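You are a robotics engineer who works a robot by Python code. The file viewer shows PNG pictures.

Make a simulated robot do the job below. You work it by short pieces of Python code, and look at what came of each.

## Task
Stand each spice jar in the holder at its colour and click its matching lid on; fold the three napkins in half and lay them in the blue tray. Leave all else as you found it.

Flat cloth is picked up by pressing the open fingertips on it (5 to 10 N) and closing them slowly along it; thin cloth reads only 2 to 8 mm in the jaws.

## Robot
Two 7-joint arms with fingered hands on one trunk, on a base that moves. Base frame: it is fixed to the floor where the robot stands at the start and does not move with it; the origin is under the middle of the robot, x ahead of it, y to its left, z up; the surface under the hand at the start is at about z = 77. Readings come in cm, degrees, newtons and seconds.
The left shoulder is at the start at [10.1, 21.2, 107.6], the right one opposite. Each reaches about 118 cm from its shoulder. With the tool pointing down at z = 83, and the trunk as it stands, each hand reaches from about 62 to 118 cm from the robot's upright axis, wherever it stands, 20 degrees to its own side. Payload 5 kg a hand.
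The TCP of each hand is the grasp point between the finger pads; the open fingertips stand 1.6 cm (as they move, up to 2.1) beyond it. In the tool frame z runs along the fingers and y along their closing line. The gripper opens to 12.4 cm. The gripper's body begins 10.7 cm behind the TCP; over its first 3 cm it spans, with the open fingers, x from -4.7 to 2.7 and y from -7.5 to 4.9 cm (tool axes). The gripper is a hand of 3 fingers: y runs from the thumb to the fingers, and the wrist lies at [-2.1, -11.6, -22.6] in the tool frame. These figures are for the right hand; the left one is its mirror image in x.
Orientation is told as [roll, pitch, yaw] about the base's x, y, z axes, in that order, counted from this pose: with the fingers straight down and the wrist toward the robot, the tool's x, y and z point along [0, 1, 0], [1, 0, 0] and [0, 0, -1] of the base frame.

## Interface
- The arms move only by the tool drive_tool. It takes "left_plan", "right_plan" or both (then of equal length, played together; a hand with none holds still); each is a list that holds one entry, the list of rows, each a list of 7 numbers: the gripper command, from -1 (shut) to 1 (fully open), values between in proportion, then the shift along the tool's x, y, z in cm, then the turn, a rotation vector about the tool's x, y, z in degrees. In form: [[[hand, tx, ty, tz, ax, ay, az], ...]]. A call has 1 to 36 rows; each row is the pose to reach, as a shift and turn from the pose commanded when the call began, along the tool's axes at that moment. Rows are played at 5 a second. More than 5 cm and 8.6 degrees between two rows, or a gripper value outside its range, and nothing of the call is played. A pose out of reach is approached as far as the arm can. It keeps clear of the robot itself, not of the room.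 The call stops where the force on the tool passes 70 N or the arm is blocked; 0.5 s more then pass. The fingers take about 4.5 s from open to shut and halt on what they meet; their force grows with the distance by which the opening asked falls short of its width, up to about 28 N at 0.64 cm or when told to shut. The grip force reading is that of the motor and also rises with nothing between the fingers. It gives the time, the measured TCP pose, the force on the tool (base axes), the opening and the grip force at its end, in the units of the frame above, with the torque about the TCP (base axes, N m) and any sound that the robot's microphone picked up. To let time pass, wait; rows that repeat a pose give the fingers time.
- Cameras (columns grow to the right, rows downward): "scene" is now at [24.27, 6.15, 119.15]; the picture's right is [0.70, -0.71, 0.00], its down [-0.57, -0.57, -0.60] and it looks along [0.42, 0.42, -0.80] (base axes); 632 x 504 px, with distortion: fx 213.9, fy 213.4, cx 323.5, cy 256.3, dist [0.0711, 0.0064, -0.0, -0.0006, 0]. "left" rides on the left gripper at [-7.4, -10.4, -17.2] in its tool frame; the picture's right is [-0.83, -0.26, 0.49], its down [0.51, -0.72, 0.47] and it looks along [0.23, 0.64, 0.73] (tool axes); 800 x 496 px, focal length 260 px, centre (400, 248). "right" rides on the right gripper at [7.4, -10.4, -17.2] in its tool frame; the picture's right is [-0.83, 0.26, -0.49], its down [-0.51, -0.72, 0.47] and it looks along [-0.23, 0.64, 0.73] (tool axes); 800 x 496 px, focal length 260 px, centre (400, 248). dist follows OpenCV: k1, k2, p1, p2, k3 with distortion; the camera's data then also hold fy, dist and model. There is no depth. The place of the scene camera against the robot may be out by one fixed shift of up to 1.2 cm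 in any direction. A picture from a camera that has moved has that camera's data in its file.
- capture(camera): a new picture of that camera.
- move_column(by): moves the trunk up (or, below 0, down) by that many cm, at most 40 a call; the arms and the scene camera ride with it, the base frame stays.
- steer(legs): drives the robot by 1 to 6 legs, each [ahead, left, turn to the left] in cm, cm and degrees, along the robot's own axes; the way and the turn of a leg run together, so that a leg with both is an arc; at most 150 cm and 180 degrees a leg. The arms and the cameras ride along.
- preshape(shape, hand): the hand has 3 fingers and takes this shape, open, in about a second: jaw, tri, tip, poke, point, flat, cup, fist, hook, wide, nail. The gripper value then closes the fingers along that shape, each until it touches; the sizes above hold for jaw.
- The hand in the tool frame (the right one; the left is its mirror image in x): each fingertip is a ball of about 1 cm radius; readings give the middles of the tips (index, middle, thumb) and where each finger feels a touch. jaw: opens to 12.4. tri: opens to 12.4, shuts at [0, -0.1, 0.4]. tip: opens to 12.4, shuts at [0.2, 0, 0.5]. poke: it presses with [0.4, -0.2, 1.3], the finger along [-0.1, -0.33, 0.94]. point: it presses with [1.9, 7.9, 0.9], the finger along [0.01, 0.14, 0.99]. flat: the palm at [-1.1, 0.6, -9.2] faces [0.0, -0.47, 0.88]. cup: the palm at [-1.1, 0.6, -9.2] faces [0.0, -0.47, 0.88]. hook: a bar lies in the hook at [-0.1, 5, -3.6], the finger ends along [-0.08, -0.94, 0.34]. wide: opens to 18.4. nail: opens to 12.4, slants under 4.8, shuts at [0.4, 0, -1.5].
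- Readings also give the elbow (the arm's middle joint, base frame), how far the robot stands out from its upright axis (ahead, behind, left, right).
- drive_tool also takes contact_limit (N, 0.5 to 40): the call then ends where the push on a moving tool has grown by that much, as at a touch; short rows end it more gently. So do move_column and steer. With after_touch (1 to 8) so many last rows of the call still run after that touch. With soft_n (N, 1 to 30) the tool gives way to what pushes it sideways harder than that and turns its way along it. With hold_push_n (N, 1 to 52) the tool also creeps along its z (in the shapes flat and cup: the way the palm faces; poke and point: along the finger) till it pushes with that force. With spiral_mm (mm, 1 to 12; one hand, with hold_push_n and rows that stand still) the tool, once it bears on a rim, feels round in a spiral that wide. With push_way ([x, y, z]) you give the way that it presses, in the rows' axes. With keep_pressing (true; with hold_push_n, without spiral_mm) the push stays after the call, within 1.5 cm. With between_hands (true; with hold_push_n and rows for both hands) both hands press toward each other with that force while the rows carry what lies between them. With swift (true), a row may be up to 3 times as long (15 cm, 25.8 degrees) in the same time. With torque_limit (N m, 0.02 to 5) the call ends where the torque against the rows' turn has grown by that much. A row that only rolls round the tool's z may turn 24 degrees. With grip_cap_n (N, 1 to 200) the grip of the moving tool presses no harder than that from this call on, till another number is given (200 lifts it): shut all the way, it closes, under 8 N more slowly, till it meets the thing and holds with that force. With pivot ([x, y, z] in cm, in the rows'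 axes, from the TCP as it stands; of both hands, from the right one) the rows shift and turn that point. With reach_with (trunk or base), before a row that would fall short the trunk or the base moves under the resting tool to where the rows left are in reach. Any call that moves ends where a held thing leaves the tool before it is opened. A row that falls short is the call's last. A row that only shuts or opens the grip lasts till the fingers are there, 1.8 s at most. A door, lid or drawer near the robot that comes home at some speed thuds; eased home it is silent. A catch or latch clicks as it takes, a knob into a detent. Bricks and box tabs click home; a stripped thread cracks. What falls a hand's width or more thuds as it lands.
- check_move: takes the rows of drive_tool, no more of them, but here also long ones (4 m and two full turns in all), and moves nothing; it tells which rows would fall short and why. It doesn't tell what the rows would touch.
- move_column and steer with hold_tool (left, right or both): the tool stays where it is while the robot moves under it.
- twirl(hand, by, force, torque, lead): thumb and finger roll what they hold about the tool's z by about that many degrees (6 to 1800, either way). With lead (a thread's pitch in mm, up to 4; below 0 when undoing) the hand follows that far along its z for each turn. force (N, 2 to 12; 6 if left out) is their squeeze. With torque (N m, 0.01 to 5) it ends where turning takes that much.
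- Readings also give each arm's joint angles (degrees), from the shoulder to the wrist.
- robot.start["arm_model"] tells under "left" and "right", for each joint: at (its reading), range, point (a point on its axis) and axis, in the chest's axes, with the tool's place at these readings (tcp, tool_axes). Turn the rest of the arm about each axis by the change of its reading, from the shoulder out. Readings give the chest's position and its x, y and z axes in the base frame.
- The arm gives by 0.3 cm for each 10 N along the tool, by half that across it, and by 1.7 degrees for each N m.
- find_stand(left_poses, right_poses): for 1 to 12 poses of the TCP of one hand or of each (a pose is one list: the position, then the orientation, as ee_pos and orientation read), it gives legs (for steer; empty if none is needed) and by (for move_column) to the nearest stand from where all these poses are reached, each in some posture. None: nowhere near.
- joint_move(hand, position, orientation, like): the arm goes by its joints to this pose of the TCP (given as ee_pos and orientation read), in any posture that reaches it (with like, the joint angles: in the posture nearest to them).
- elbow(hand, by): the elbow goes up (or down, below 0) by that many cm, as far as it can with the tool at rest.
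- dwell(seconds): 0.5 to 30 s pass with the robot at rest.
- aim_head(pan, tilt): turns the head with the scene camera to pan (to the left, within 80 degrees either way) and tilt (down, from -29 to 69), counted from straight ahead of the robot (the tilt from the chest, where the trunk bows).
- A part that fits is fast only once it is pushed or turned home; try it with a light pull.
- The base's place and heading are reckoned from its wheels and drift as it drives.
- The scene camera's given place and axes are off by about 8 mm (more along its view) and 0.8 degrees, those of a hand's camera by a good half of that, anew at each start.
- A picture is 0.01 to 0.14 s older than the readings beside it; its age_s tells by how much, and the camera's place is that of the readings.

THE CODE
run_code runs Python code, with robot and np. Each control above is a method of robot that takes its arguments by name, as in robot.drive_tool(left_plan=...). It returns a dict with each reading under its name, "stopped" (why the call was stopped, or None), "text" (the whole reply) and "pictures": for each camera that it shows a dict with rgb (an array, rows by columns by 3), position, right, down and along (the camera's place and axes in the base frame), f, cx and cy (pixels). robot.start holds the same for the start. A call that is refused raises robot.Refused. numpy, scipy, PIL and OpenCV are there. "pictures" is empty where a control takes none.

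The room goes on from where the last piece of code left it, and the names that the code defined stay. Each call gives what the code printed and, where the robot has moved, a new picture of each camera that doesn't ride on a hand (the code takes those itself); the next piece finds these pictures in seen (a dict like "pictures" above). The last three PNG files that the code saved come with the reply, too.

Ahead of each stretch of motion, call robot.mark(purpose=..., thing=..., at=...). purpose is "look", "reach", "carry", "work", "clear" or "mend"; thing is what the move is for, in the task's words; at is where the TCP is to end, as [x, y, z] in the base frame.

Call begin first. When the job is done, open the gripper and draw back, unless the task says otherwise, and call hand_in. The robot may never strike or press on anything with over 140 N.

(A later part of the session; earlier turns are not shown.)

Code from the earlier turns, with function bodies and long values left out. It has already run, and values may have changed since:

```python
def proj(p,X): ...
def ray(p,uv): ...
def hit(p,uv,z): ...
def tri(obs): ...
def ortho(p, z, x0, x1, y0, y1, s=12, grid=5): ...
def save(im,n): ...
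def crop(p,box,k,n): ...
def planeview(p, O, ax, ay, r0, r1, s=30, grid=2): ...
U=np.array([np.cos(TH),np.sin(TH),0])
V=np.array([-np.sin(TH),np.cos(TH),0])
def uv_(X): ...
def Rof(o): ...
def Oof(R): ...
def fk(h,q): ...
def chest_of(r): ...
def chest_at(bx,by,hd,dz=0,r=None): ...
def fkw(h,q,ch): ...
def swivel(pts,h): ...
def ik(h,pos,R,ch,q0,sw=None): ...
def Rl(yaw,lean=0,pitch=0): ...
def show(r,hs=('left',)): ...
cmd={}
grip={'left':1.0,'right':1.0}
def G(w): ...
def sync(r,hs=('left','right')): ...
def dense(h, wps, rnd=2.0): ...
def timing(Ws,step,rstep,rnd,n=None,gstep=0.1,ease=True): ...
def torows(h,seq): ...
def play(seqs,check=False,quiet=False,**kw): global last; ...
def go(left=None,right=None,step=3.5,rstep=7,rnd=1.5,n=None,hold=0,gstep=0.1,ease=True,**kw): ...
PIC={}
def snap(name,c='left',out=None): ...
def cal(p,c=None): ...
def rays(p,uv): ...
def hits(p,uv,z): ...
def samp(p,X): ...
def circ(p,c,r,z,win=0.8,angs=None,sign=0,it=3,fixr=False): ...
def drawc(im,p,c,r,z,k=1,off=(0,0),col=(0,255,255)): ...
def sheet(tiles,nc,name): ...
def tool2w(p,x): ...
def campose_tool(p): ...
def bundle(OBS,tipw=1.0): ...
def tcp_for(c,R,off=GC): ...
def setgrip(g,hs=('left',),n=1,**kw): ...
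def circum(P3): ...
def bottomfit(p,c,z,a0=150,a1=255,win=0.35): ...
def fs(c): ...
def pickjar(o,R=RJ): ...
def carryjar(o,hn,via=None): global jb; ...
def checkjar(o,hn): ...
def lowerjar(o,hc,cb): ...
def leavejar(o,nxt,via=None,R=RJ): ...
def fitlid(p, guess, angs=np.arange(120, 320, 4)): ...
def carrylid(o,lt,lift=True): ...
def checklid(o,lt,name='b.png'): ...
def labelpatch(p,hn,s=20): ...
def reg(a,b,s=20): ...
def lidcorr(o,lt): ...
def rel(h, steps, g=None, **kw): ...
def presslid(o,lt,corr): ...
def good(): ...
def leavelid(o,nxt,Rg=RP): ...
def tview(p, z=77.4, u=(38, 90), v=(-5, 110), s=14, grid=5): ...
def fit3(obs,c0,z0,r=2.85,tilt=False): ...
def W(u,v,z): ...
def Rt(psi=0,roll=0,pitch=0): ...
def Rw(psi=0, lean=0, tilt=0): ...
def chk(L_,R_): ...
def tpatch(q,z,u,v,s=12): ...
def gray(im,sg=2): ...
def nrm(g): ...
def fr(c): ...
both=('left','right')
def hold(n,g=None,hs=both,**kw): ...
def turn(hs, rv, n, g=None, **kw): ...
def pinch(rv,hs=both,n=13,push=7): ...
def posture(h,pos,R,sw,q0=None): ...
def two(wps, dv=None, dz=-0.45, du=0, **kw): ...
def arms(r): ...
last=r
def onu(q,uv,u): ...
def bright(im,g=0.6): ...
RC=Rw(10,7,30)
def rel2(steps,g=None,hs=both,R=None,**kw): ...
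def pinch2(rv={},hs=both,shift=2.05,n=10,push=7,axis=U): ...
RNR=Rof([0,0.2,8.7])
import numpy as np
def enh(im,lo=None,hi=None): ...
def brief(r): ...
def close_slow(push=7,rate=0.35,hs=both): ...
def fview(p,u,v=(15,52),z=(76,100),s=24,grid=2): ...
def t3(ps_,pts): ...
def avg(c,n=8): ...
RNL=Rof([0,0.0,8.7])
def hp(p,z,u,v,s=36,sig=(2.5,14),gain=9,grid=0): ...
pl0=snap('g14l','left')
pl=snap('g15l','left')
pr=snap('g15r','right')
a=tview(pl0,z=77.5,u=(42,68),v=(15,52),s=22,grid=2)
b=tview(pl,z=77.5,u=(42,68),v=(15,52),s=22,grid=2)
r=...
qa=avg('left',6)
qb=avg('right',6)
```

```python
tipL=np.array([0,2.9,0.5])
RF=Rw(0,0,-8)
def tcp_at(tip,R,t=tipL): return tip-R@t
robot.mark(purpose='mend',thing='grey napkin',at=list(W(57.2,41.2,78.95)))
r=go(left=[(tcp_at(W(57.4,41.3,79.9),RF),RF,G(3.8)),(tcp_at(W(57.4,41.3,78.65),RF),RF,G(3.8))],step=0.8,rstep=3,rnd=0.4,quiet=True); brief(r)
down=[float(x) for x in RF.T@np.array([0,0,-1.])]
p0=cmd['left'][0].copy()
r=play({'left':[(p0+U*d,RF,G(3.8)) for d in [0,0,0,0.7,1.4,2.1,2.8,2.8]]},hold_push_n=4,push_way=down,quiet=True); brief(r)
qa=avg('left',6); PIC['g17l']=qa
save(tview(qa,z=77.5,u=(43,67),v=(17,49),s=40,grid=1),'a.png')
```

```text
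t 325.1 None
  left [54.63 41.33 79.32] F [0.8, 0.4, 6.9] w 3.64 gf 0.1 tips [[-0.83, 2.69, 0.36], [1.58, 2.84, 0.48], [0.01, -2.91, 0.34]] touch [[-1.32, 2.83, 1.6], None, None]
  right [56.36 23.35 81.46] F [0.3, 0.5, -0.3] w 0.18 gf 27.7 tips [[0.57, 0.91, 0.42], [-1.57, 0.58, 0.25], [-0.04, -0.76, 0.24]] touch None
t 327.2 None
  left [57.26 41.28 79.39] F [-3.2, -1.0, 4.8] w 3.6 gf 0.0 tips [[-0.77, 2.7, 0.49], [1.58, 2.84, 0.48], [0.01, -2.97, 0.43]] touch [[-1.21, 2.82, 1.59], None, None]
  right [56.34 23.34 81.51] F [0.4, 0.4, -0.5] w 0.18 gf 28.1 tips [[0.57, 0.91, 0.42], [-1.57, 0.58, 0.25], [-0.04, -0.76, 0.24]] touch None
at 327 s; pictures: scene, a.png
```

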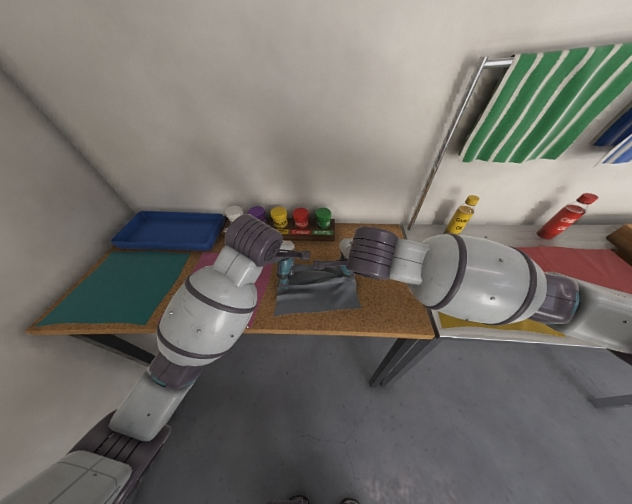

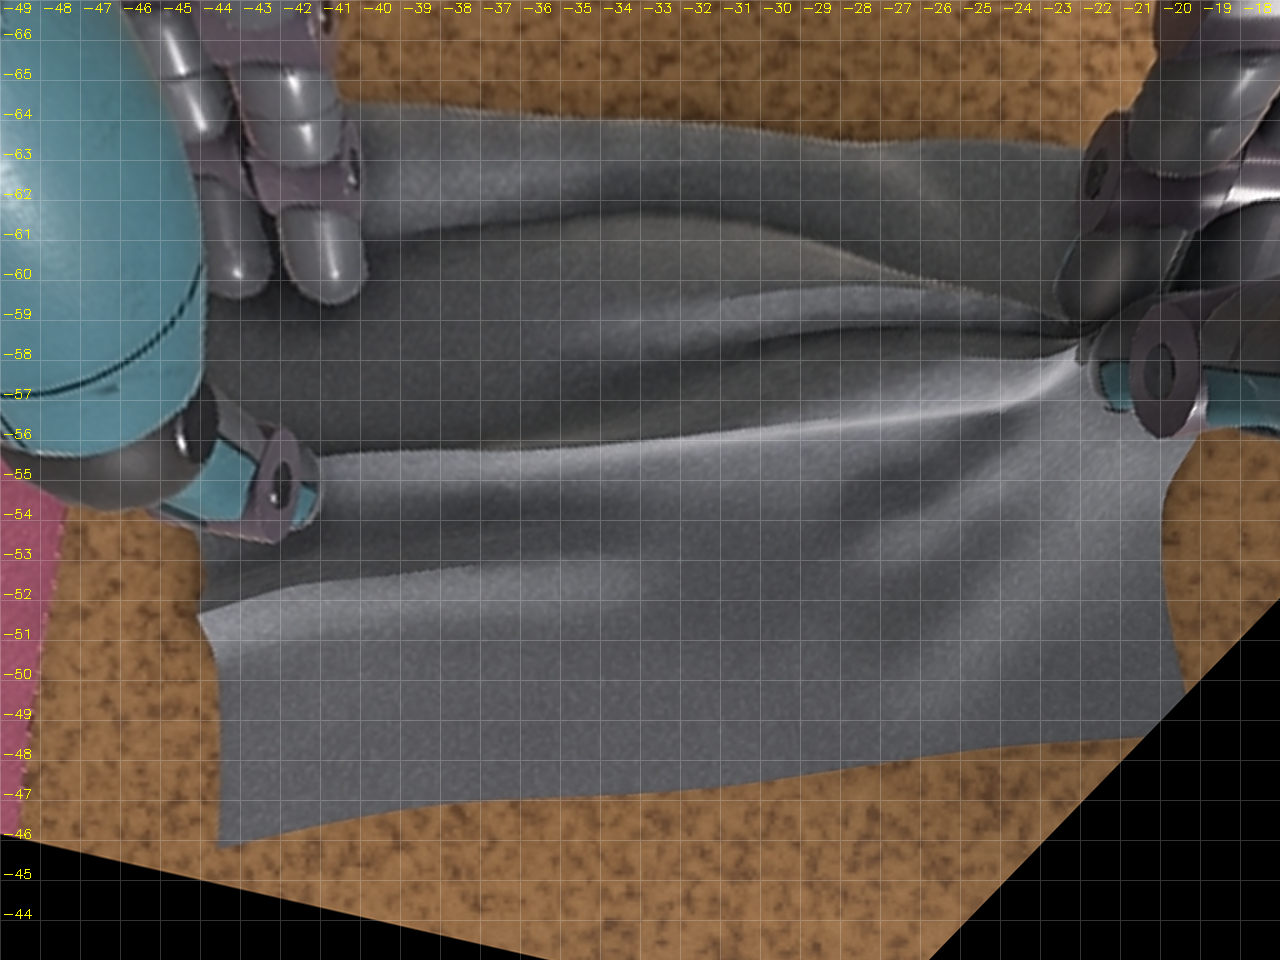

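```python
robot.mark(purpose='work',thing='grey napkin',at=list(W(57.2,41.3,78.95)))
tipL=np.array([-0.8,2.72,0.5])
tp=cmd['left'][0]+cmd['left'][1]@tipL
seq=[(tcp_at(tp,Rw(0,0,a),tipL),Rw(0,0,a),G(3.8)) for a in (-5,-2,0.3,0.3,0.3,0.3)]
r=play({'left':seq},hold_push_n=8,quiet=True); brief(r)
p0=snap('g18l','left')
ws=[3.4,3.05,2.7,2.35,2.0]
r=play({'left':[(cmd['left'][0],cmd['left'][1],G(w)) for w in ws]},hold_push_n=8,grip_cap_n=7,quiet=True); brief(r)
p1=snap('g19l','left')
save(np.hstack([tview(p,z=77.5,u=(43,67),v=(28,49),s=36,grid=1) for p in (p0,p1)]),'a.png')
```

```text
t 328.9 None
  left [57.17 41.27 79.04] F [-1.3, -1.1, 7.3] w 3.64 gf 0.0 tips [[-0.84, 2.92, 0.56], [1.58, 2.84, 0.48], [0.01, -2.97, 0.43]] touch [[-1.39, 3.13, 1.7], None, None]
  right [56.34 23.34 81.53] F [0.7, 0.3, -0.4] w 0.18 gf 28.0 tips [[0.57, 0.91, 0.42], [-1.57, 0.58, 0.25], [-0.04, -0.76, 0.24]] touch None
t 330.6 None
  left [57.36 41.29 78.93] F [4.6, 0.9, 7.0] w 2.74 gf 7.5 tips [[-0.9, 2.3, 0.49], [1.56, 2.13, 0.44], [-0.15, -1.75, 0.22]] touch [[-1.44, 2.35, 1.64], None, None]
  right [56.38 23.34 81.49] F [0.7, 0.3, -0.5] w 0.18 gf 28.0 tips [[0.57, 0.91, 0.42], [-1.57, 0.58, 0.25], [-0.04, -0.76, 0.24]] touch None
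at 331 s; pictures: scene, a.png
```

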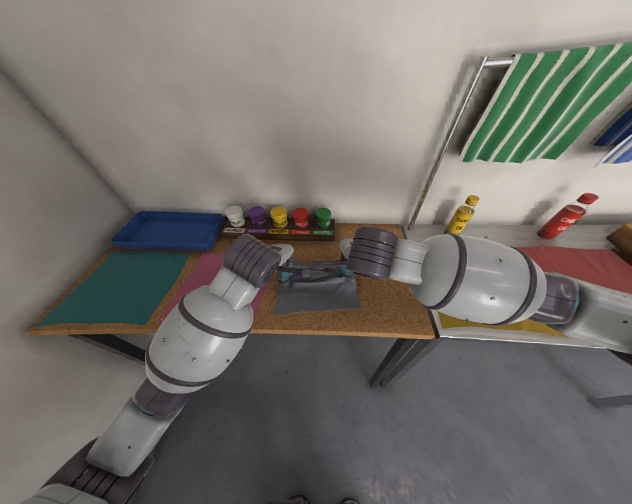

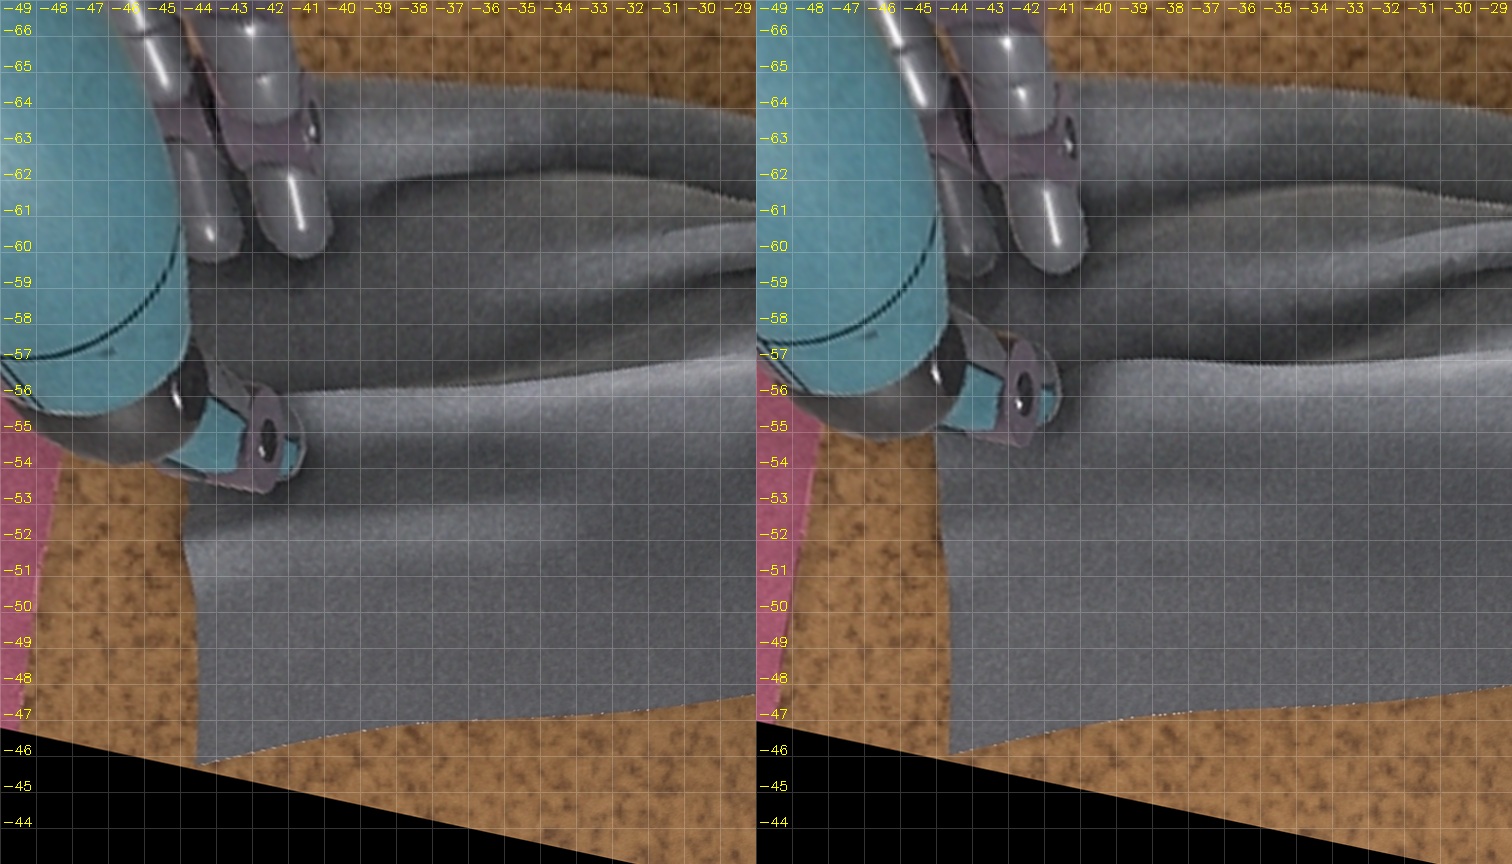

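```python
print(last['left_moment'],last['left_orientation'])
Rk=Rw(0,0,2.0)
p=cmd['left'][0].copy()
r=play({'left':[(p,Rk,G(w)) for w in [2.4,2.4,2.05,1.7,1.35,1.35]]},hold_push_n=8,grip_cap_n=10,quiet=True); brief(r); print(r['left_moment'],r['left_orientation'])
p1=snap('g20l','left'); p2=snap('g20r','right')
save(np.hstack([tview(p,z=77.5,u=(43,67),v=(28,49),s=36,grid=1) for p in (p1,p2)]),'a.png')
```

```text
[0.0, -0.15, 0.07] [-0.1, -0.6, 8.9]
t 332.5 None
  left [57.17 41.26 78.87] F [-2.0, -1.3, 8.0] w 1.08 gf 3.7 tips [[-0.78, 1.0, 0.34], [1.58, 1.49, 0.42], [-0.05, -0.92, 0.18]] touch None
  right [56.33 23.34 81.56] F [0.2, 0.4, -0.5] w 0.18 gf 28.2 tips [[0.57, 0.91, 0.42], [-1.57, 0.58, 0.25], [-0.04, -0.76, 0.24]] touch None
[-0.01, 0.19, 0.04] [0.2, -1.6, 8.8]
at 333 s; pictures: scene, a.png
```

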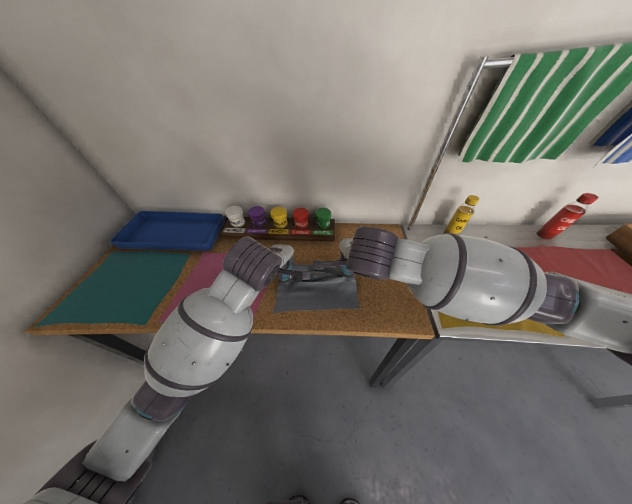

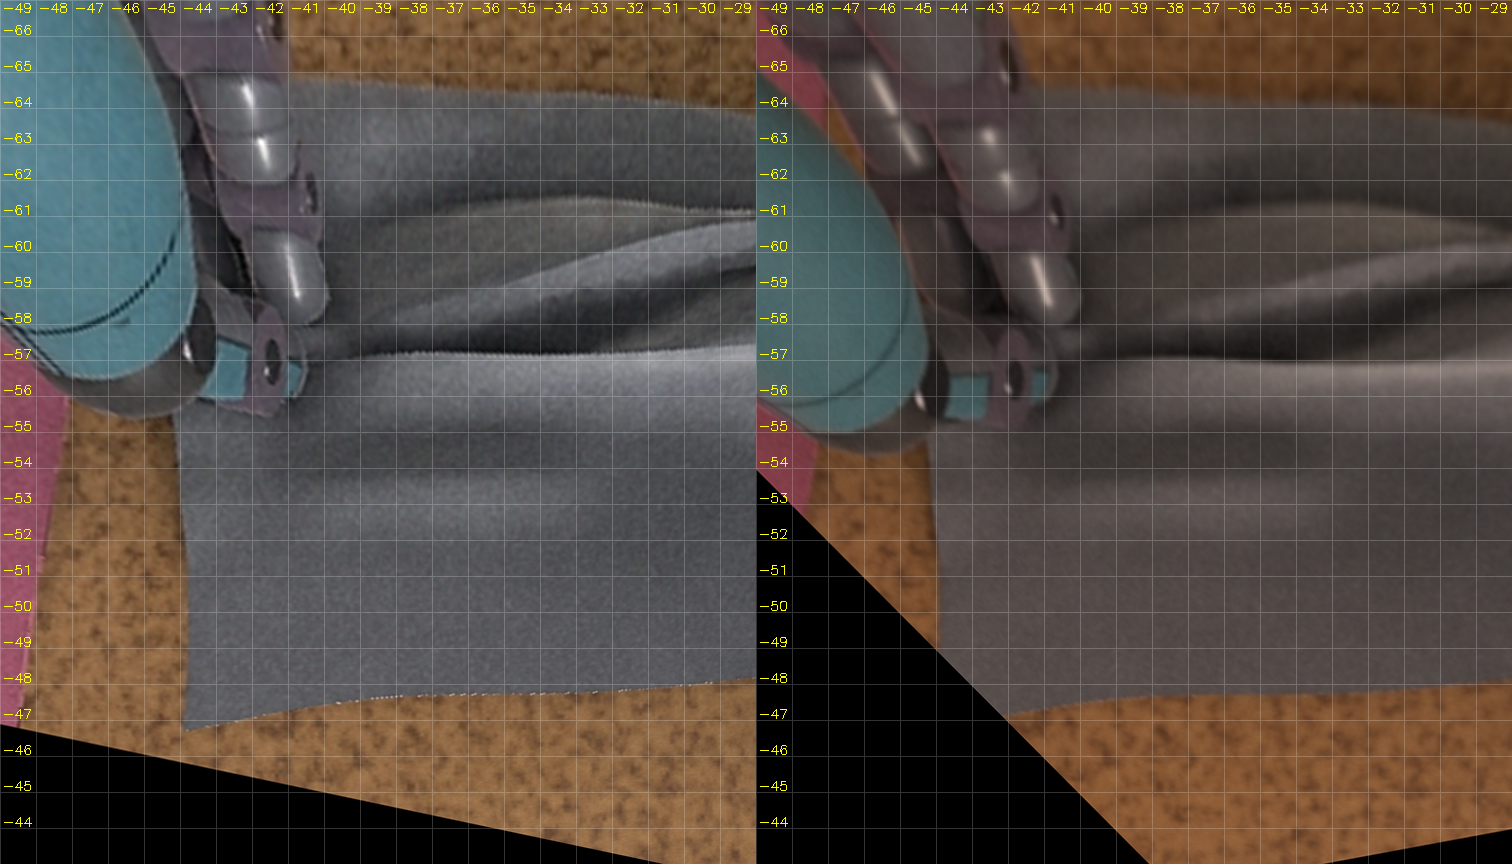

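```python
qa=avg('left',12); qb=avg('right',12)
save(np.hstack([bright(crop(qa,(350,250,470,350),7,None),0.5),bright(crop(qb,(90,130,230,230),7,None),0.5)]),'a.png')
```

```text
at 333 s; pictures: a.png
```

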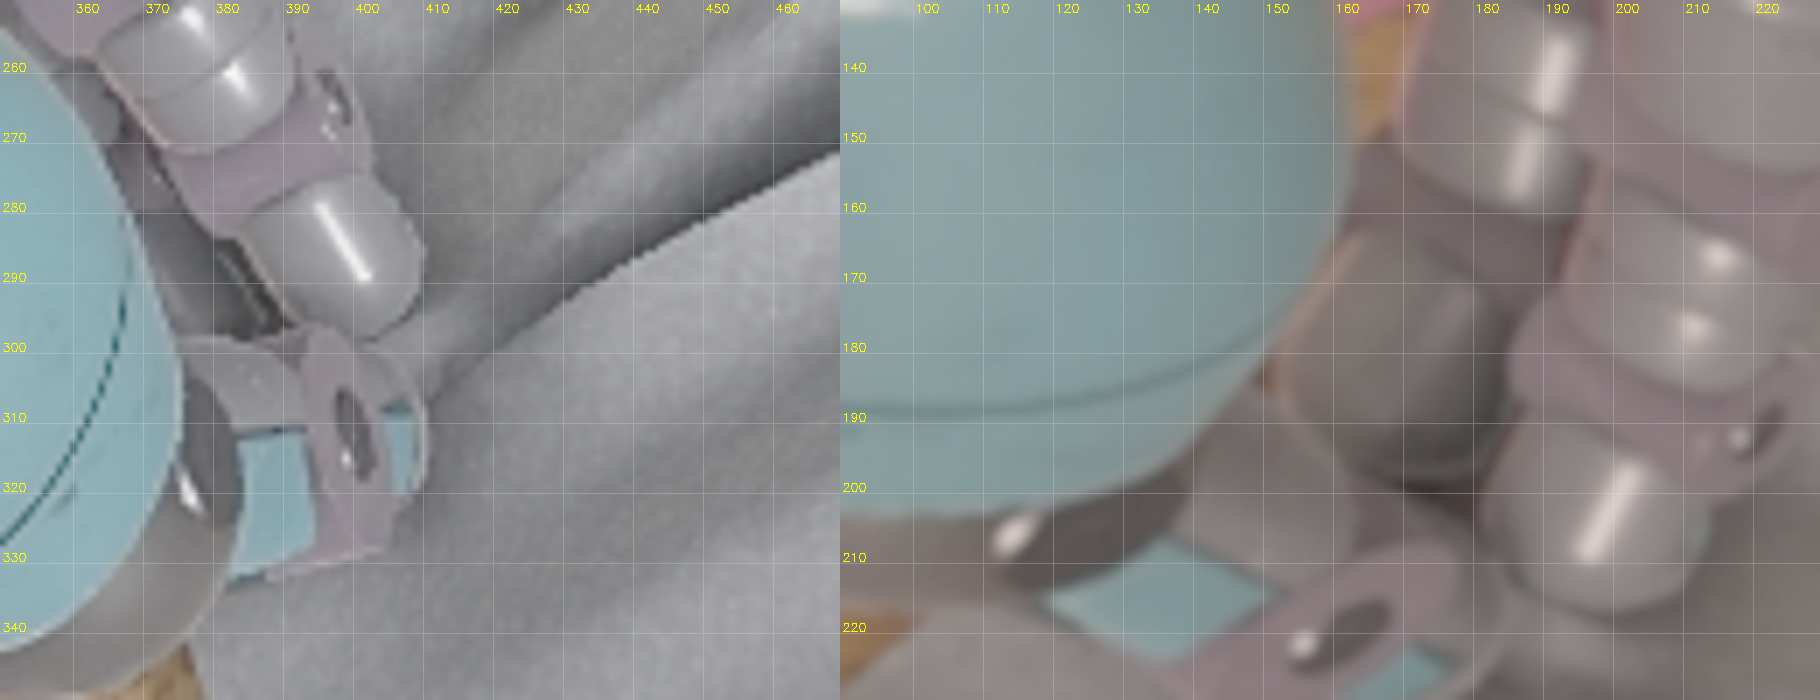

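```python
robot.mark(purpose='mend',thing='grey napkin',at=list(W(51.2,40.9,80.4)))
r=go(left=[(W(57.2,41.3,79.9),RNL,G(2.0)),(W(57.0,41.3,81.6),RNL,G(3.0)),(W(51.8,40.9,81.4),RNL,G(4.4)),(W(51.2,40.9,80.5),RNL,G(4.4))],
     right=[(W(57.2,23.3,80.6),RNR,G(1.2)),(W(57.3,23.2,82.4),RNR,G(3.0)),(W(52.9,22.4,81.8),RNR,G(4.4)),(W(52.2,22.3,80.3),RNR,G(4.4))],step=1.2,rnd=0.5,gstep=0.08,hold=1,grip_cap_n=10,quiet=True); brief(r)
qa=avg('left',4); qb=avg('right',4); PIC['g21l']=qa; PIC['g21r']=qb
a=tview(qa,z=77.5,u=(42,68),v=(15,50),s=24,grid=2)
b=tview(qb,z=77.5,u=(42,68),v=(15,50),s=24,grid=2)
save(np.hstack([a,b]),'a.png')
```

```text
t 336.1 None
  left [51.21 40.95 80.14] F [0.3, -0.2, 0.4] w 4.14 gf 0.0 tips [[-0.83, 3.27, 0.5], [1.55, 3.28, 0.5], [-0.02, -3.19, 0.4]] touch None
  right [52.3  22.32 79.83] F [0.1, 0.2, -0.6] w 4.36 gf 0.1 tips [[0.91, 3.07, 0.51], [-1.58, 3.26, 0.46], [0.01, -3.32, 0.27]] touch None
at 336 s; pictures: scene, a.png
```

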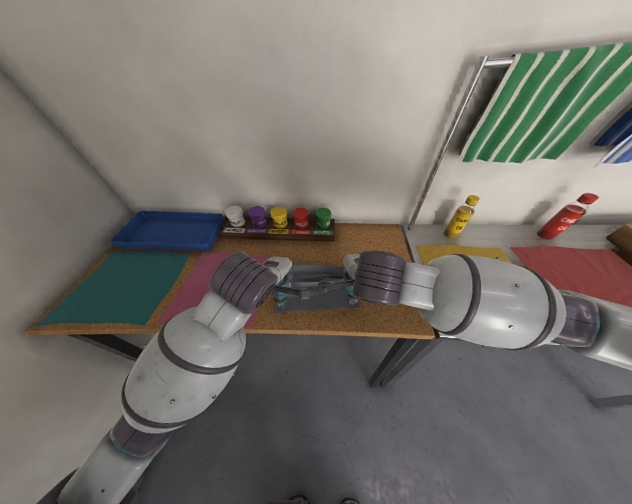

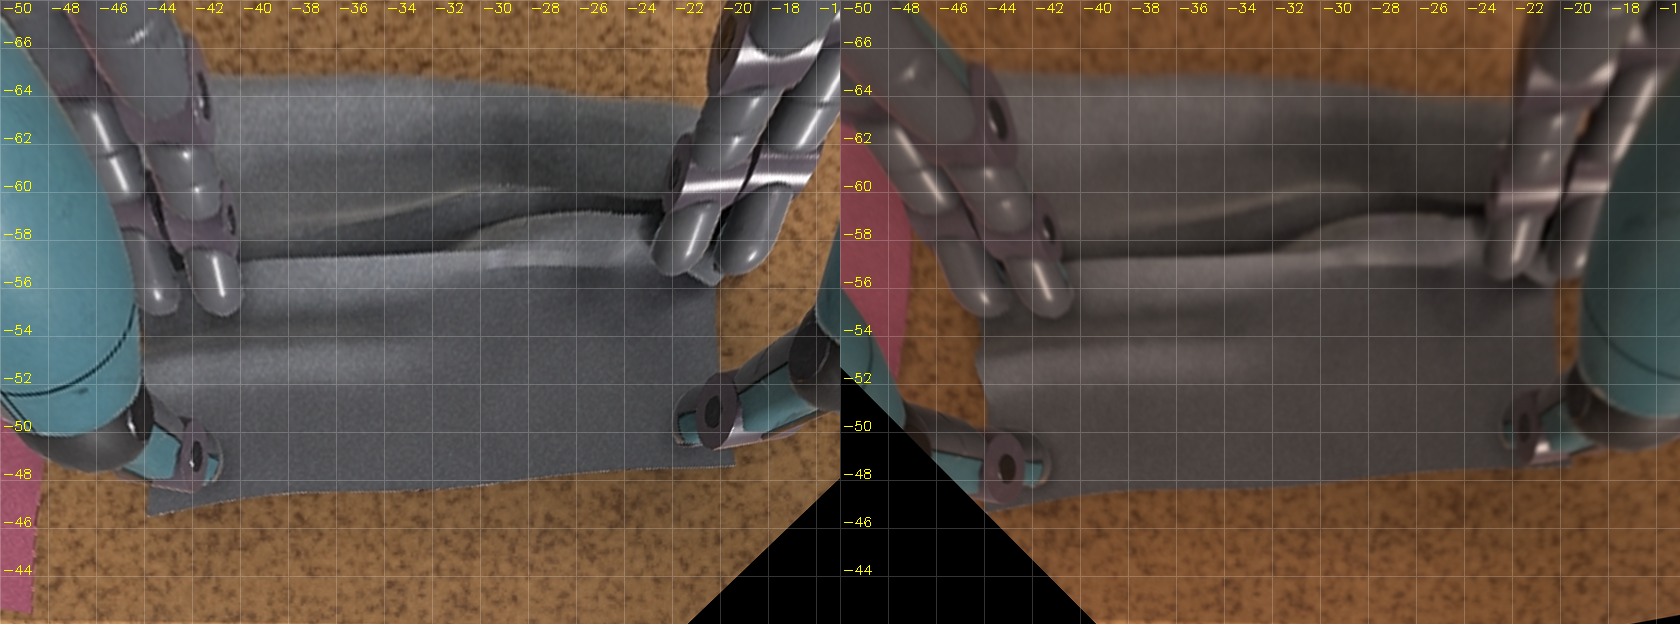

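```python
RT=Rw(0,0,9)
th=np.array([0,-3.75,0.4])
def tc(u,v,z): return W(u,v,z)-RT@th
print(uv_(tc(47.9,40.9,78.6)))
go(left=[(tc(47.9,40.9,78.7),RT,G(4.4)),(tc(43.6,41.2,78.6),RT,G(4.4))],right=[(tc(49.4,22.3,78.35),RT,G(4.4)),(tc(43.7,22.2,78.25),RT,G(4.4))],step=1,check=True)
```

```text
[51.54 40.9  79.58]
every row is in reach
left fingertips at the last pose, as now bent (base frame): [[43.8, 47.5, 79.2], [43.5, 50.0, 79.2], [37.4, 47.5, 78.3]]
right fingertips at the last pose, as now bent (base frame): [[46.5, 30.5, 78.7], [47.0, 28.0, 78.7], [40.4, 28.6, 77.9]]
at 336 s; pictures: scene
```

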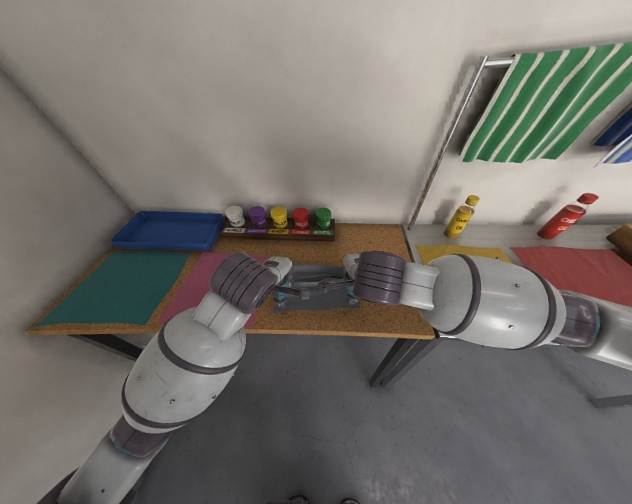

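```python
robot.mark(purpose='mend',thing='grey napkin',at=list(tc(43.5,41.2,78.6)))
r=go(left=[(tc(47.9,40.9,78.8),RT,G(4.4))],right=[(tc(49.4,22.3,78.5),RT,G(4.4))],step=0.7,rstep=3.5,quiet=True)
down=[float(x) for x in RT.T@np.array([0,0,-1.])]
fr=[0,0,0]+list(np.linspace(0,1,7)[1:])
D={'left':-U*4.4+V*0.3,'right':-U*5.9-V*0.1}
r=play({h:[(cmd[h][0]+D[h]*f,cmd[h][1],grip[h]) for f in fr] for h in both},hold_push_n=3.5,push_way=down,quiet=True); brief(r)
qa=avg('left',4); qb=avg('right',4); ps=snap('g22s','scene'); PIC['g22l']=qa; PIC['g22r']=qb
a=tview(qa,z=77.5,u=(40,68),v=(15,50),s=24,grid=2)
b=tview(qb,z=77.5,u=(40,68),v=(15,50),s=24,grid=2)
save(np.hstack([a,b]),'a.png')
```

```text
t 339.9 None
  left [47.24 41.2  79.5 ] F [2.2, 0.2, 4.3] w 4.36 gf 0.0 tips [[-0.83, 3.27, 0.5], [1.55, 3.28, 0.5], [-0.06, -3.28, 0.3]] touch [None, None, [-0.48, -3.9, 1.61]]
  right [47.34 22.24 79.22] F [5.1, 1.9, 6.7] w 4.25 gf 0.1 tips [[0.91, 3.07, 0.51], [-1.58, 3.26, 0.46], [0.08, -3.0, 0.33]] touch [None, None, [0.62, -3.32, 1.63]]
at 340 s; pictures: scene, a.png
```

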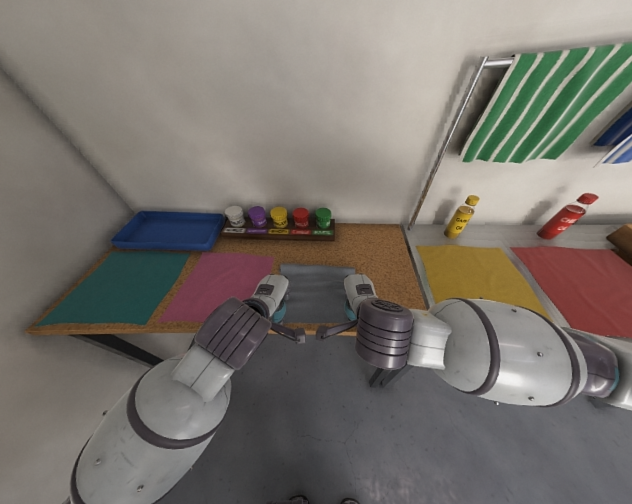

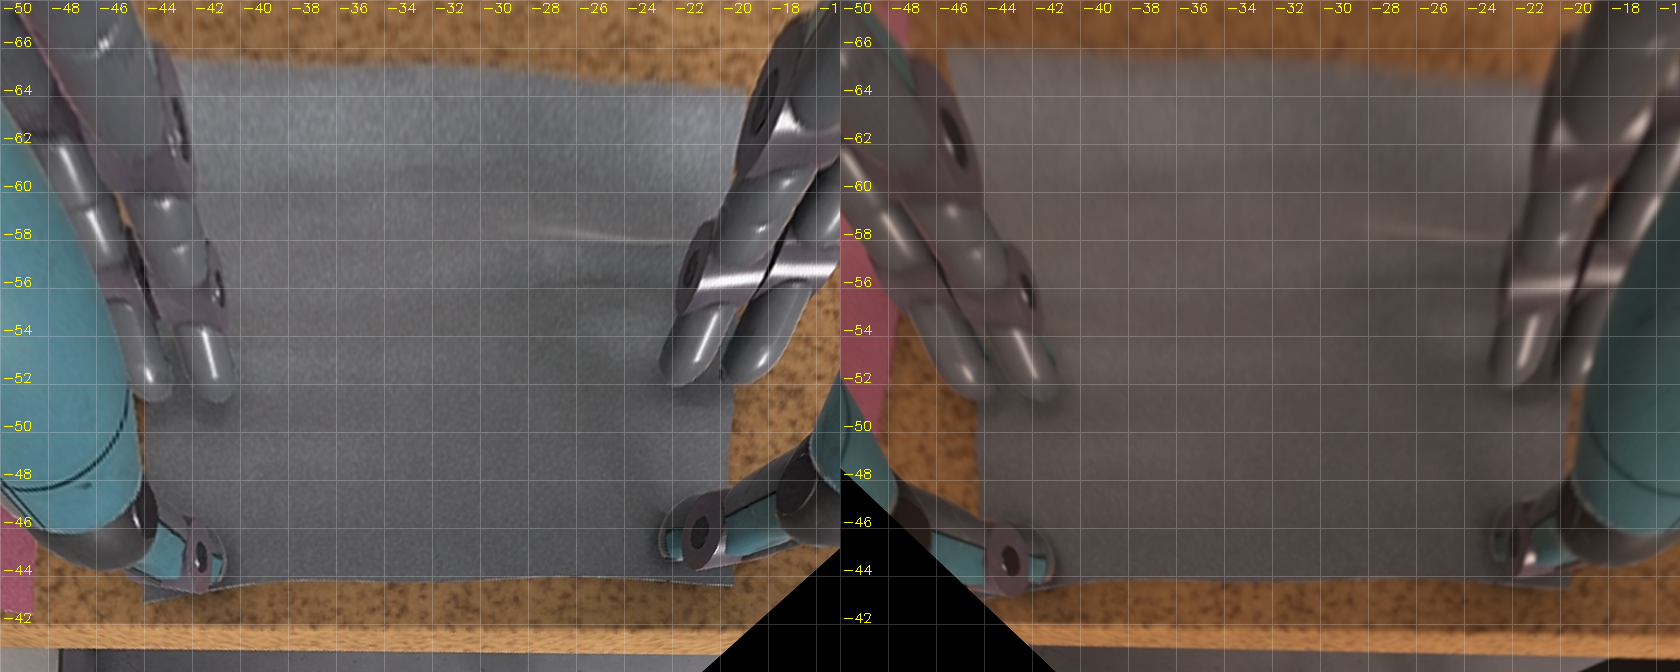

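```python
def close_slow(push=8,rate=0.35,hs=both,cap=10):
    w0={h:(grip[h]+1)*6.2 for h in hs}
    for att in range(4):
        n=int(np.ceil(max(w0.values())/rate))+2
        seq={h:[(cmd[h][0],cmd[h][1],G(max(w0[h]-rate*i,0))) for i in range(1 if att else 0,n+1)] for h in hs}
        r=play(seq,hold_push_n=push,grip_cap_n=cap,quiet=True); brief(r)
        if not r['stopped'] or 'left the tool' not in r['stopped']: break
        for h in hs: w0[h]=min(w0[h],r[h+'_width'])
    return r
w=4.8
robot.mark(purpose='reach',thing='grey napkin',at=list(W(55.0,41.2,78.95)))
r=go(left=[(W(47.5,41.2,80.8),Rw(0,0,8),G(w)),(W(54.8,41.2,80.6),RNL,G(w)),(W(55.0,41.2,79.25),RNL,G(w))],
     right=[(W(47.6,22.3,80.5),Rw(0,0,8),G(w)),(W(55.1,22.4,80.2),RNR,G(w)),(W(55.3,22.4,78.9),RNR,G(w))],step=1.3,rstep=3,rnd=0.7,quiet=True)
r=hold(4,hold_push_n=8,quiet=True); brief(r); print(r['left_moment'],r['right_moment'])
pl0=snap('g23l','left')
robot.mark(purpose='work',thing='grey napkin',at=list(W(55.0,41.2,78.9)))
r=close_slow()
pl=snap('g24l','left'); pr=snap('g24r','right')
a=tview(pl0,z=77.5,u=(40,68),v=(15,50),s=24,grid=2)
b=tview(pl,z=77.5,u=(40,68),v=(15,50),s=24,grid=2)
save(np.hstack([a,b]),'a.png')
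save(np.hstack([bright(crop(pr,(40,150,240,280),4,None),0.7),bright(crop(pl,(520,120,720,250),4,None),0.7)]),'b.png')
```

```text
t 343.6 None
  left [54.92 41.24 78.97] F [0.9, -0.1, 8.5] w 4.9 gf 0.0 tips [[-1.0, 3.4, 0.53], [1.52, 3.32, 0.45], [-0.03, -3.48, 0.42]] touch [[-1.46, 3.57, 1.56], None, [-0.47, -3.99, 1.62]]
  right [55.18 22.4  78.63] F [-0.6, -0.7, 7.4] w 4.9 gf 0.0 tips [[0.87, 3.26, 0.5], [-1.71, 3.29, 0.53], [0.01, -3.46, 0.28]] touch [[1.41, 3.49, 1.64], None, [0.49, -3.88, 1.6]]
[-0.02, 0.04, 0.0] [0.03, -0.25, -0.03]
t 348.8 None
  left [55.02 41.22 78.85] F [2.0, 0.9, 8.3] w 1.04 gf 10.1 tips [[-0.78, 1.17, 0.43], [1.6, 1.17, 0.25], [-0.11, -0.72, 0.11]] touch [[-1.34, 1.18, 1.53], None, None]
  right [55.38 22.4  78.57] F [4.8, -0.3, 9.9] w 0.86 gf 10.1 tips [[0.9, 1.27, 0.36], [-1.49, 1.19, 0.32], [0.06, -0.55, 0.06]] touch [[1.48, 1.26, 1.51], None, None]
at 349 s; pictures: scene, a.png, b.png
```

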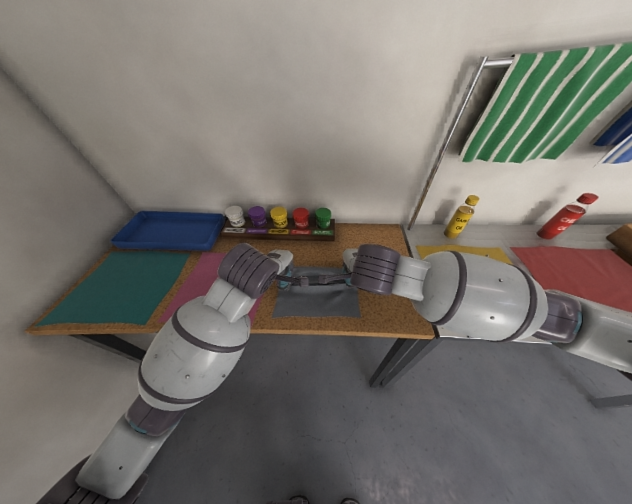

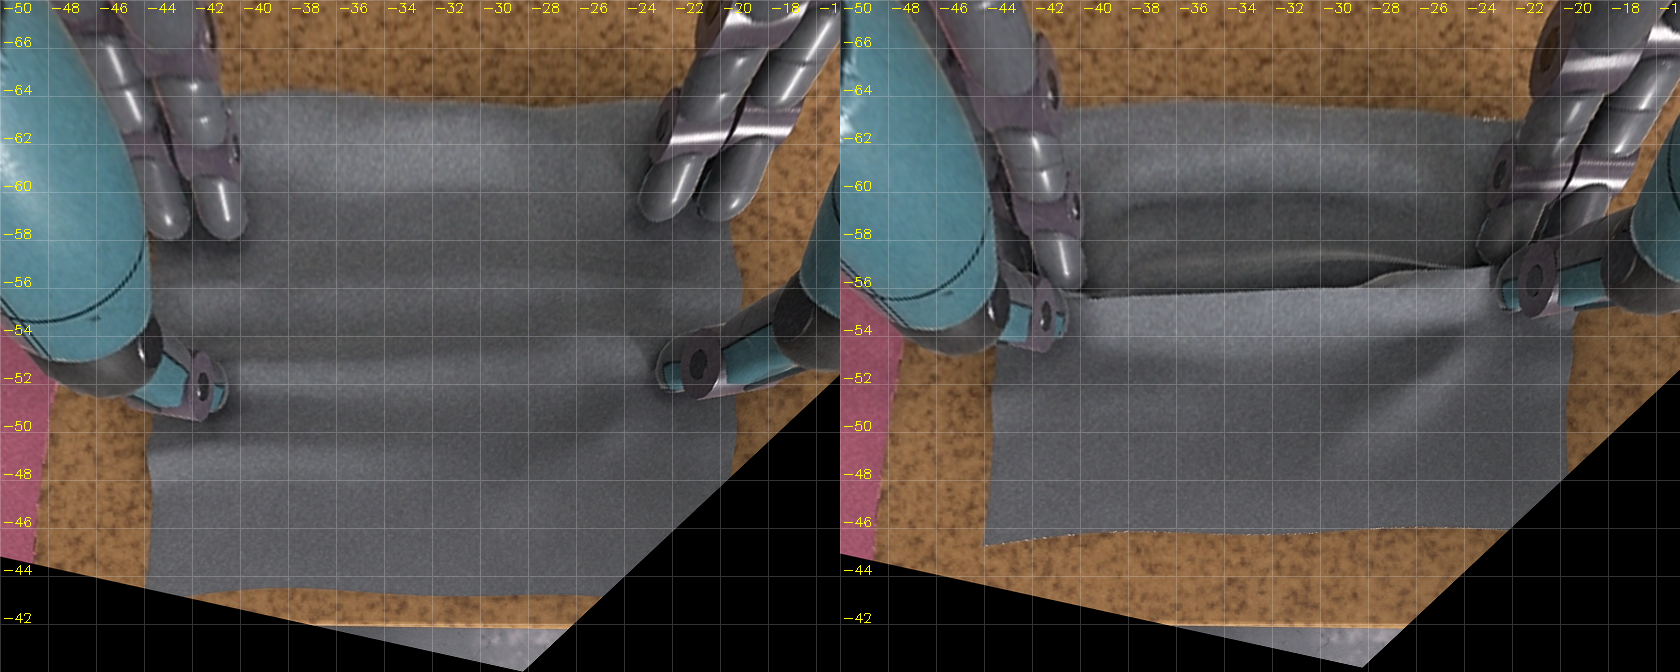

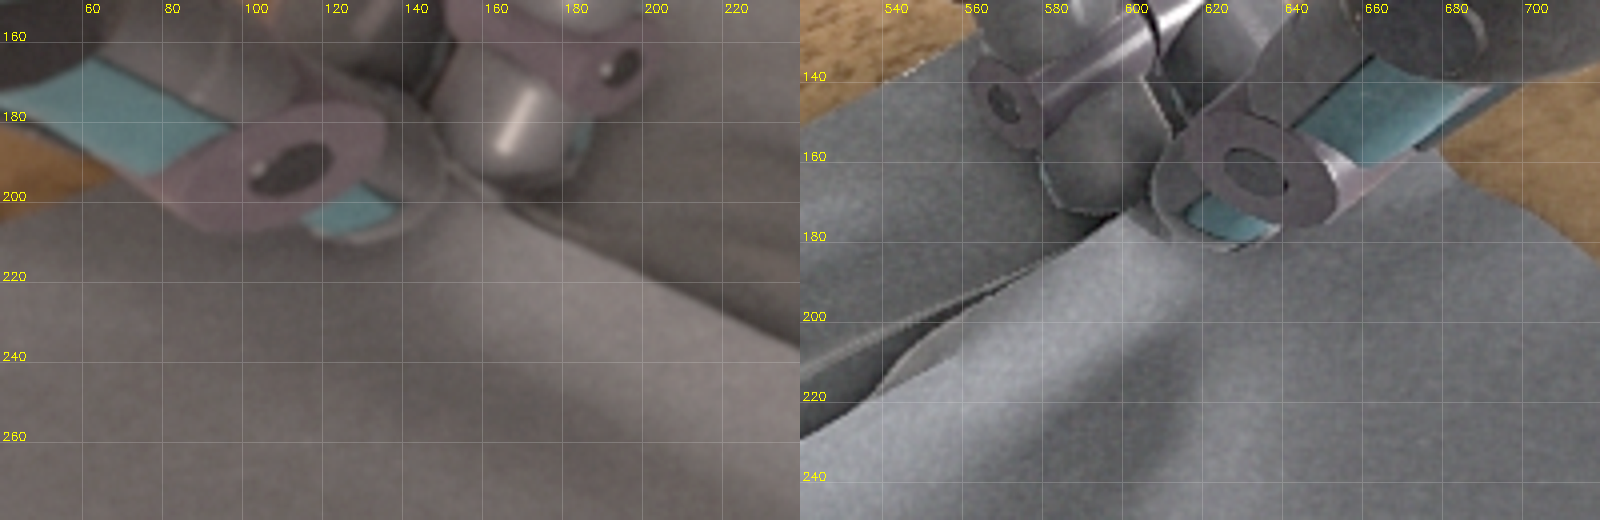

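```python
robot.mark(purpose='work',thing='grey napkin',at=list(W(56,41.3,94)))
r=hold(2,g=-1,grip_cap_n=18,quiet=True); brief(r)
r=go(left=[(W(55.05,41.25,82),RNL),(W(56,41.3,94),RNL)],right=[(W(55.3,22.45,81.65),RNR),(W(56,22.5,93.55),RNR)],step=1.2,rnd=0.8,quiet=True); brief(r); arms(r)
pl=snap('g25l','left'); pr=snap('g25r','right'); ps=snap('g25s','scene')
save(np.hstack([crop(pl,(360,130,720,420),2,None),crop(pr,(60,130,420,420),2,None)]),'b.png')
save(bright(crop(ps,(240,225,380,300),9,None),0.7),'a.png')
```

```text
t 349.7 None
  left [54.99 41.23 78.89] F [3.0, -0.1, 8.7] w 0.72 gf 17.8 tips [[-0.78, 1.17, 0.43], [1.51, 0.76, 0.16], [0.01, -0.71, 0.09]] touch [[-1.41, 1.07, 1.52], None, None]
  right [55.43 22.39 78.6 ] F [5.4, 0.7, 10.1] w 0.47 gf 17.8 tips [[0.94, 1.22, 0.49], [-1.66, 0.9, 0.33], [0.16, -0.08, 0.01]] touch [[1.41, 1.33, 1.64], None, None]
t 353.0 None
  left [56.06 41.29 93.55] F [-0.3, -0.3, 0.5] w 0.61 gf 17.9 tips [[-0.78, 1.17, 0.43], [1.51, 0.76, 0.16], [0.01, -0.71, 0.09]] touch None
  right [55.98 22.62 93.04] F [0.2, 0.1, -0.7] w 0.4 gf 18.1 tips [[0.89, 1.01, 0.43], [-1.46, 0.76, 0.27], [-0.01, -0.1, 0.03]] touch None
left tcp [56.06 41.29 93.55] swivel 27 elbow [26. 65. 83.] bulge [ 39.  52. 103.] wrist [ 45.  43. 116.]
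right tcp [55.98 22.62 93.04] swivel 68 elbow [ 36. -21. 103.] bulge [ 43.   4. 111.] wrist [ 45.  20. 116.]
at 354 s; pictures: scene, b.png, a.png
```

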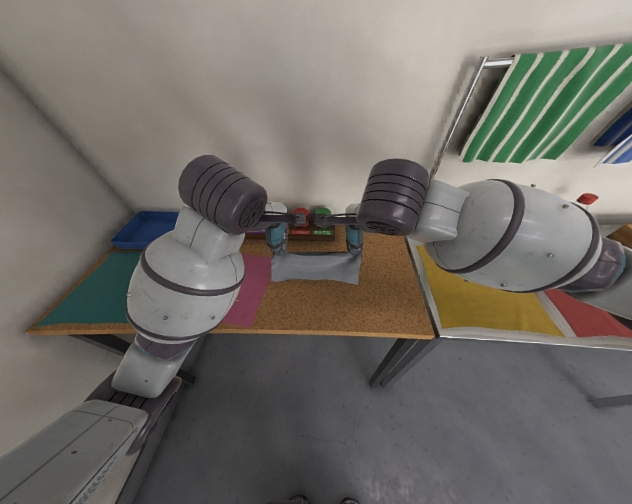

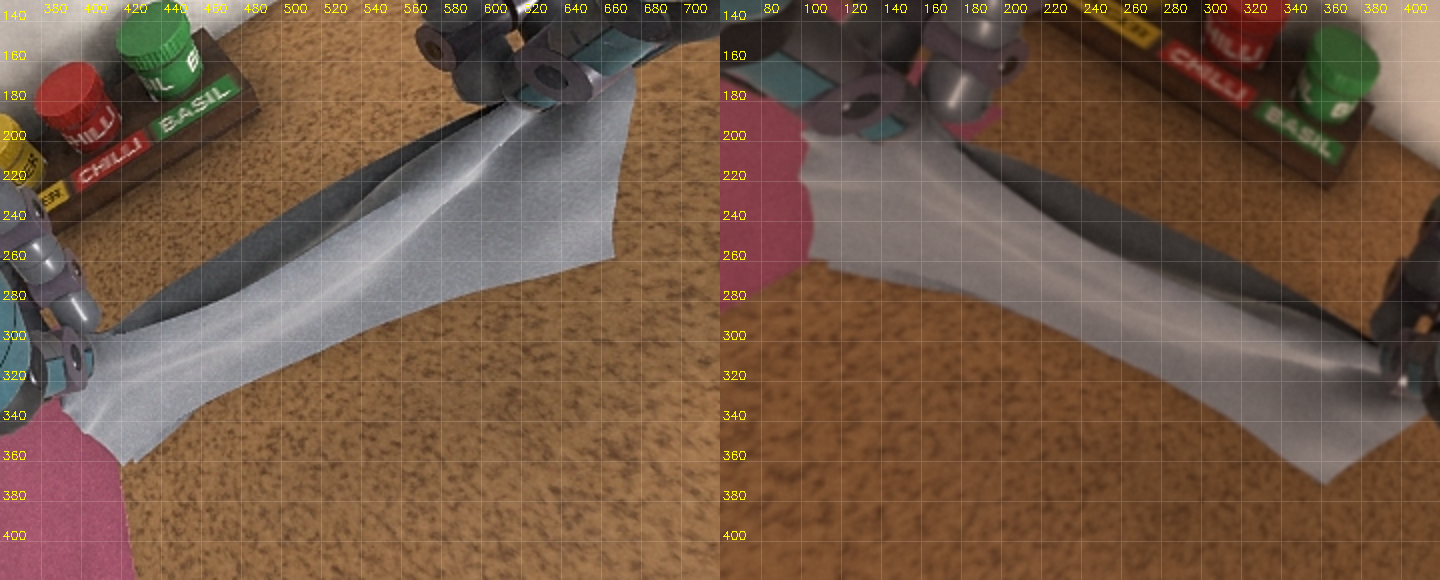

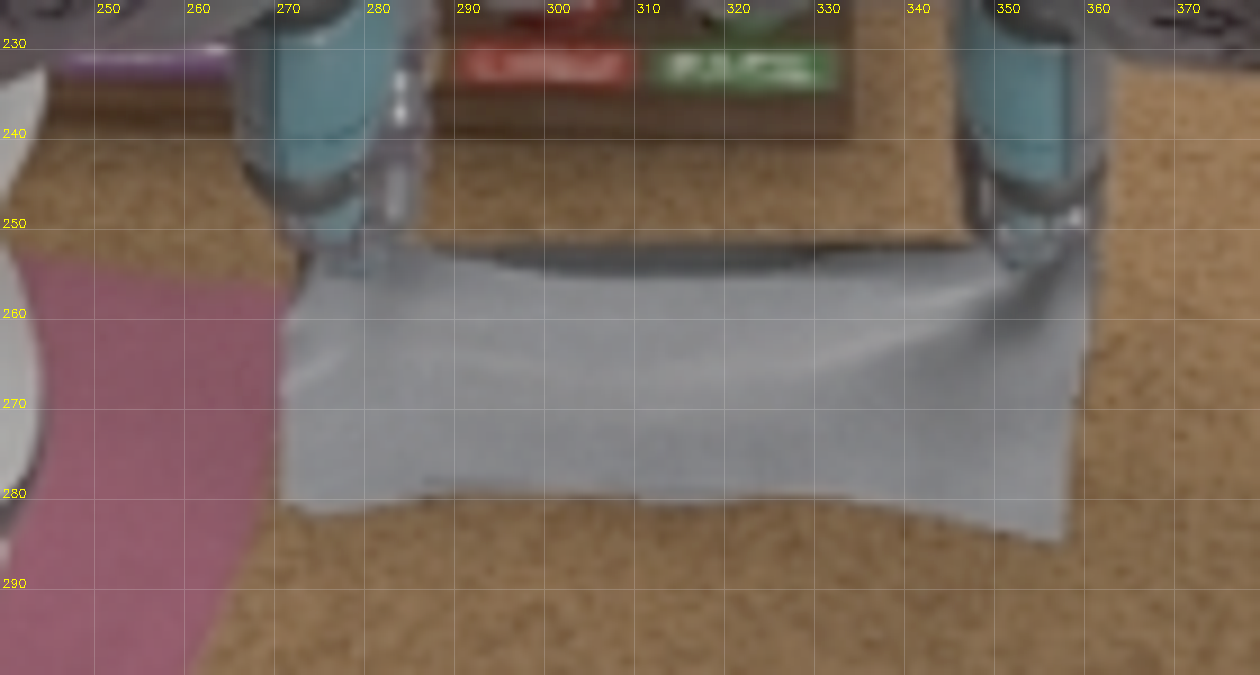

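```python
DV=18.8
def elbow_v(r):
    return uv_(fkw('left',np.array(r['left_joint angles']),chest_of(r))[2][3])[1]
robot.mark(purpose='carry',thing='grey napkin',at=list(W(80.5,94,81.9)))
r=two([(62,78,94,Rw(8,6,24)),(63.5,90,92.5,RC)],dv=DV,dz=-0.45,step=3,rnd=3,quiet=True)
if elbow_v(r)<88 and not r['stopped']:
    r=two([(65,94,90.3,RC),(71,94,87.2,RC),(76.5,94,84.6,RC),(80.7,94,81.9,RC)],dv=DV,dz=-0.55,du=0.3,step=1.3,rnd=0.8,quiet=True)
brief(r)
qa=avg('left',6); qb=avg('right',6); PIC['g26l']=qa; PIC['g26r']=qb
a=bright(tview(qa,z=78,u=(66,90),v=(66,102),s=24,grid=2),0.6)
b=bright(tview(qb,z=78,u=(66,90),v=(66,102),s=24,grid=2),0.6)
save(np.hstack([a,b]),'a.png')
save(bright(np.vstack([qa['rgb'],qb['rgb']]),0.7),'b.png')
```

```text
left tcp [63.53 89.97 92.25] swivel 39 elbow [ 3. 81. 86.] bulge [28. 86. 98.] wrist [ 42.  87. 106.]
right tcp [63.36 71.21 91.23] swivel 70 elbow [ 45.  20. 103.] bulge [ 45.  48. 104.] wrist [ 43.  64. 105.]
left tcp [80.29 94.04 81.69] swivel 36 elbow [17. 80. 88.] bulge [43. 88. 91.] wrist [59. 91. 95.]
right tcp [80.14 75.28 81.97] swivel 71 elbow [ 41.  29. 104.] bulge [54. 53. 98.] wrist [60. 68. 95.]
t 361.7 None
  left [80.29 94.04 81.69] F [0.4, -0.4, 0.4] w 0.61 gf 18.3 tips [[-0.79, 0.98, 0.42], [1.51, 0.76, 0.16], [0.01, -0.71, 0.09]] touch None
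  right [80.14 75.28 81.97] F [0.4, 0.0, -1.1] w 0.4 gf 18.2 tips [[0.89, 1.01, 0.43], [-1.46, 0.76, 0.27], [-0.01, -0.1, 0.03]] touch None
at 362 s; pictures: scene, a.png, b.png
```

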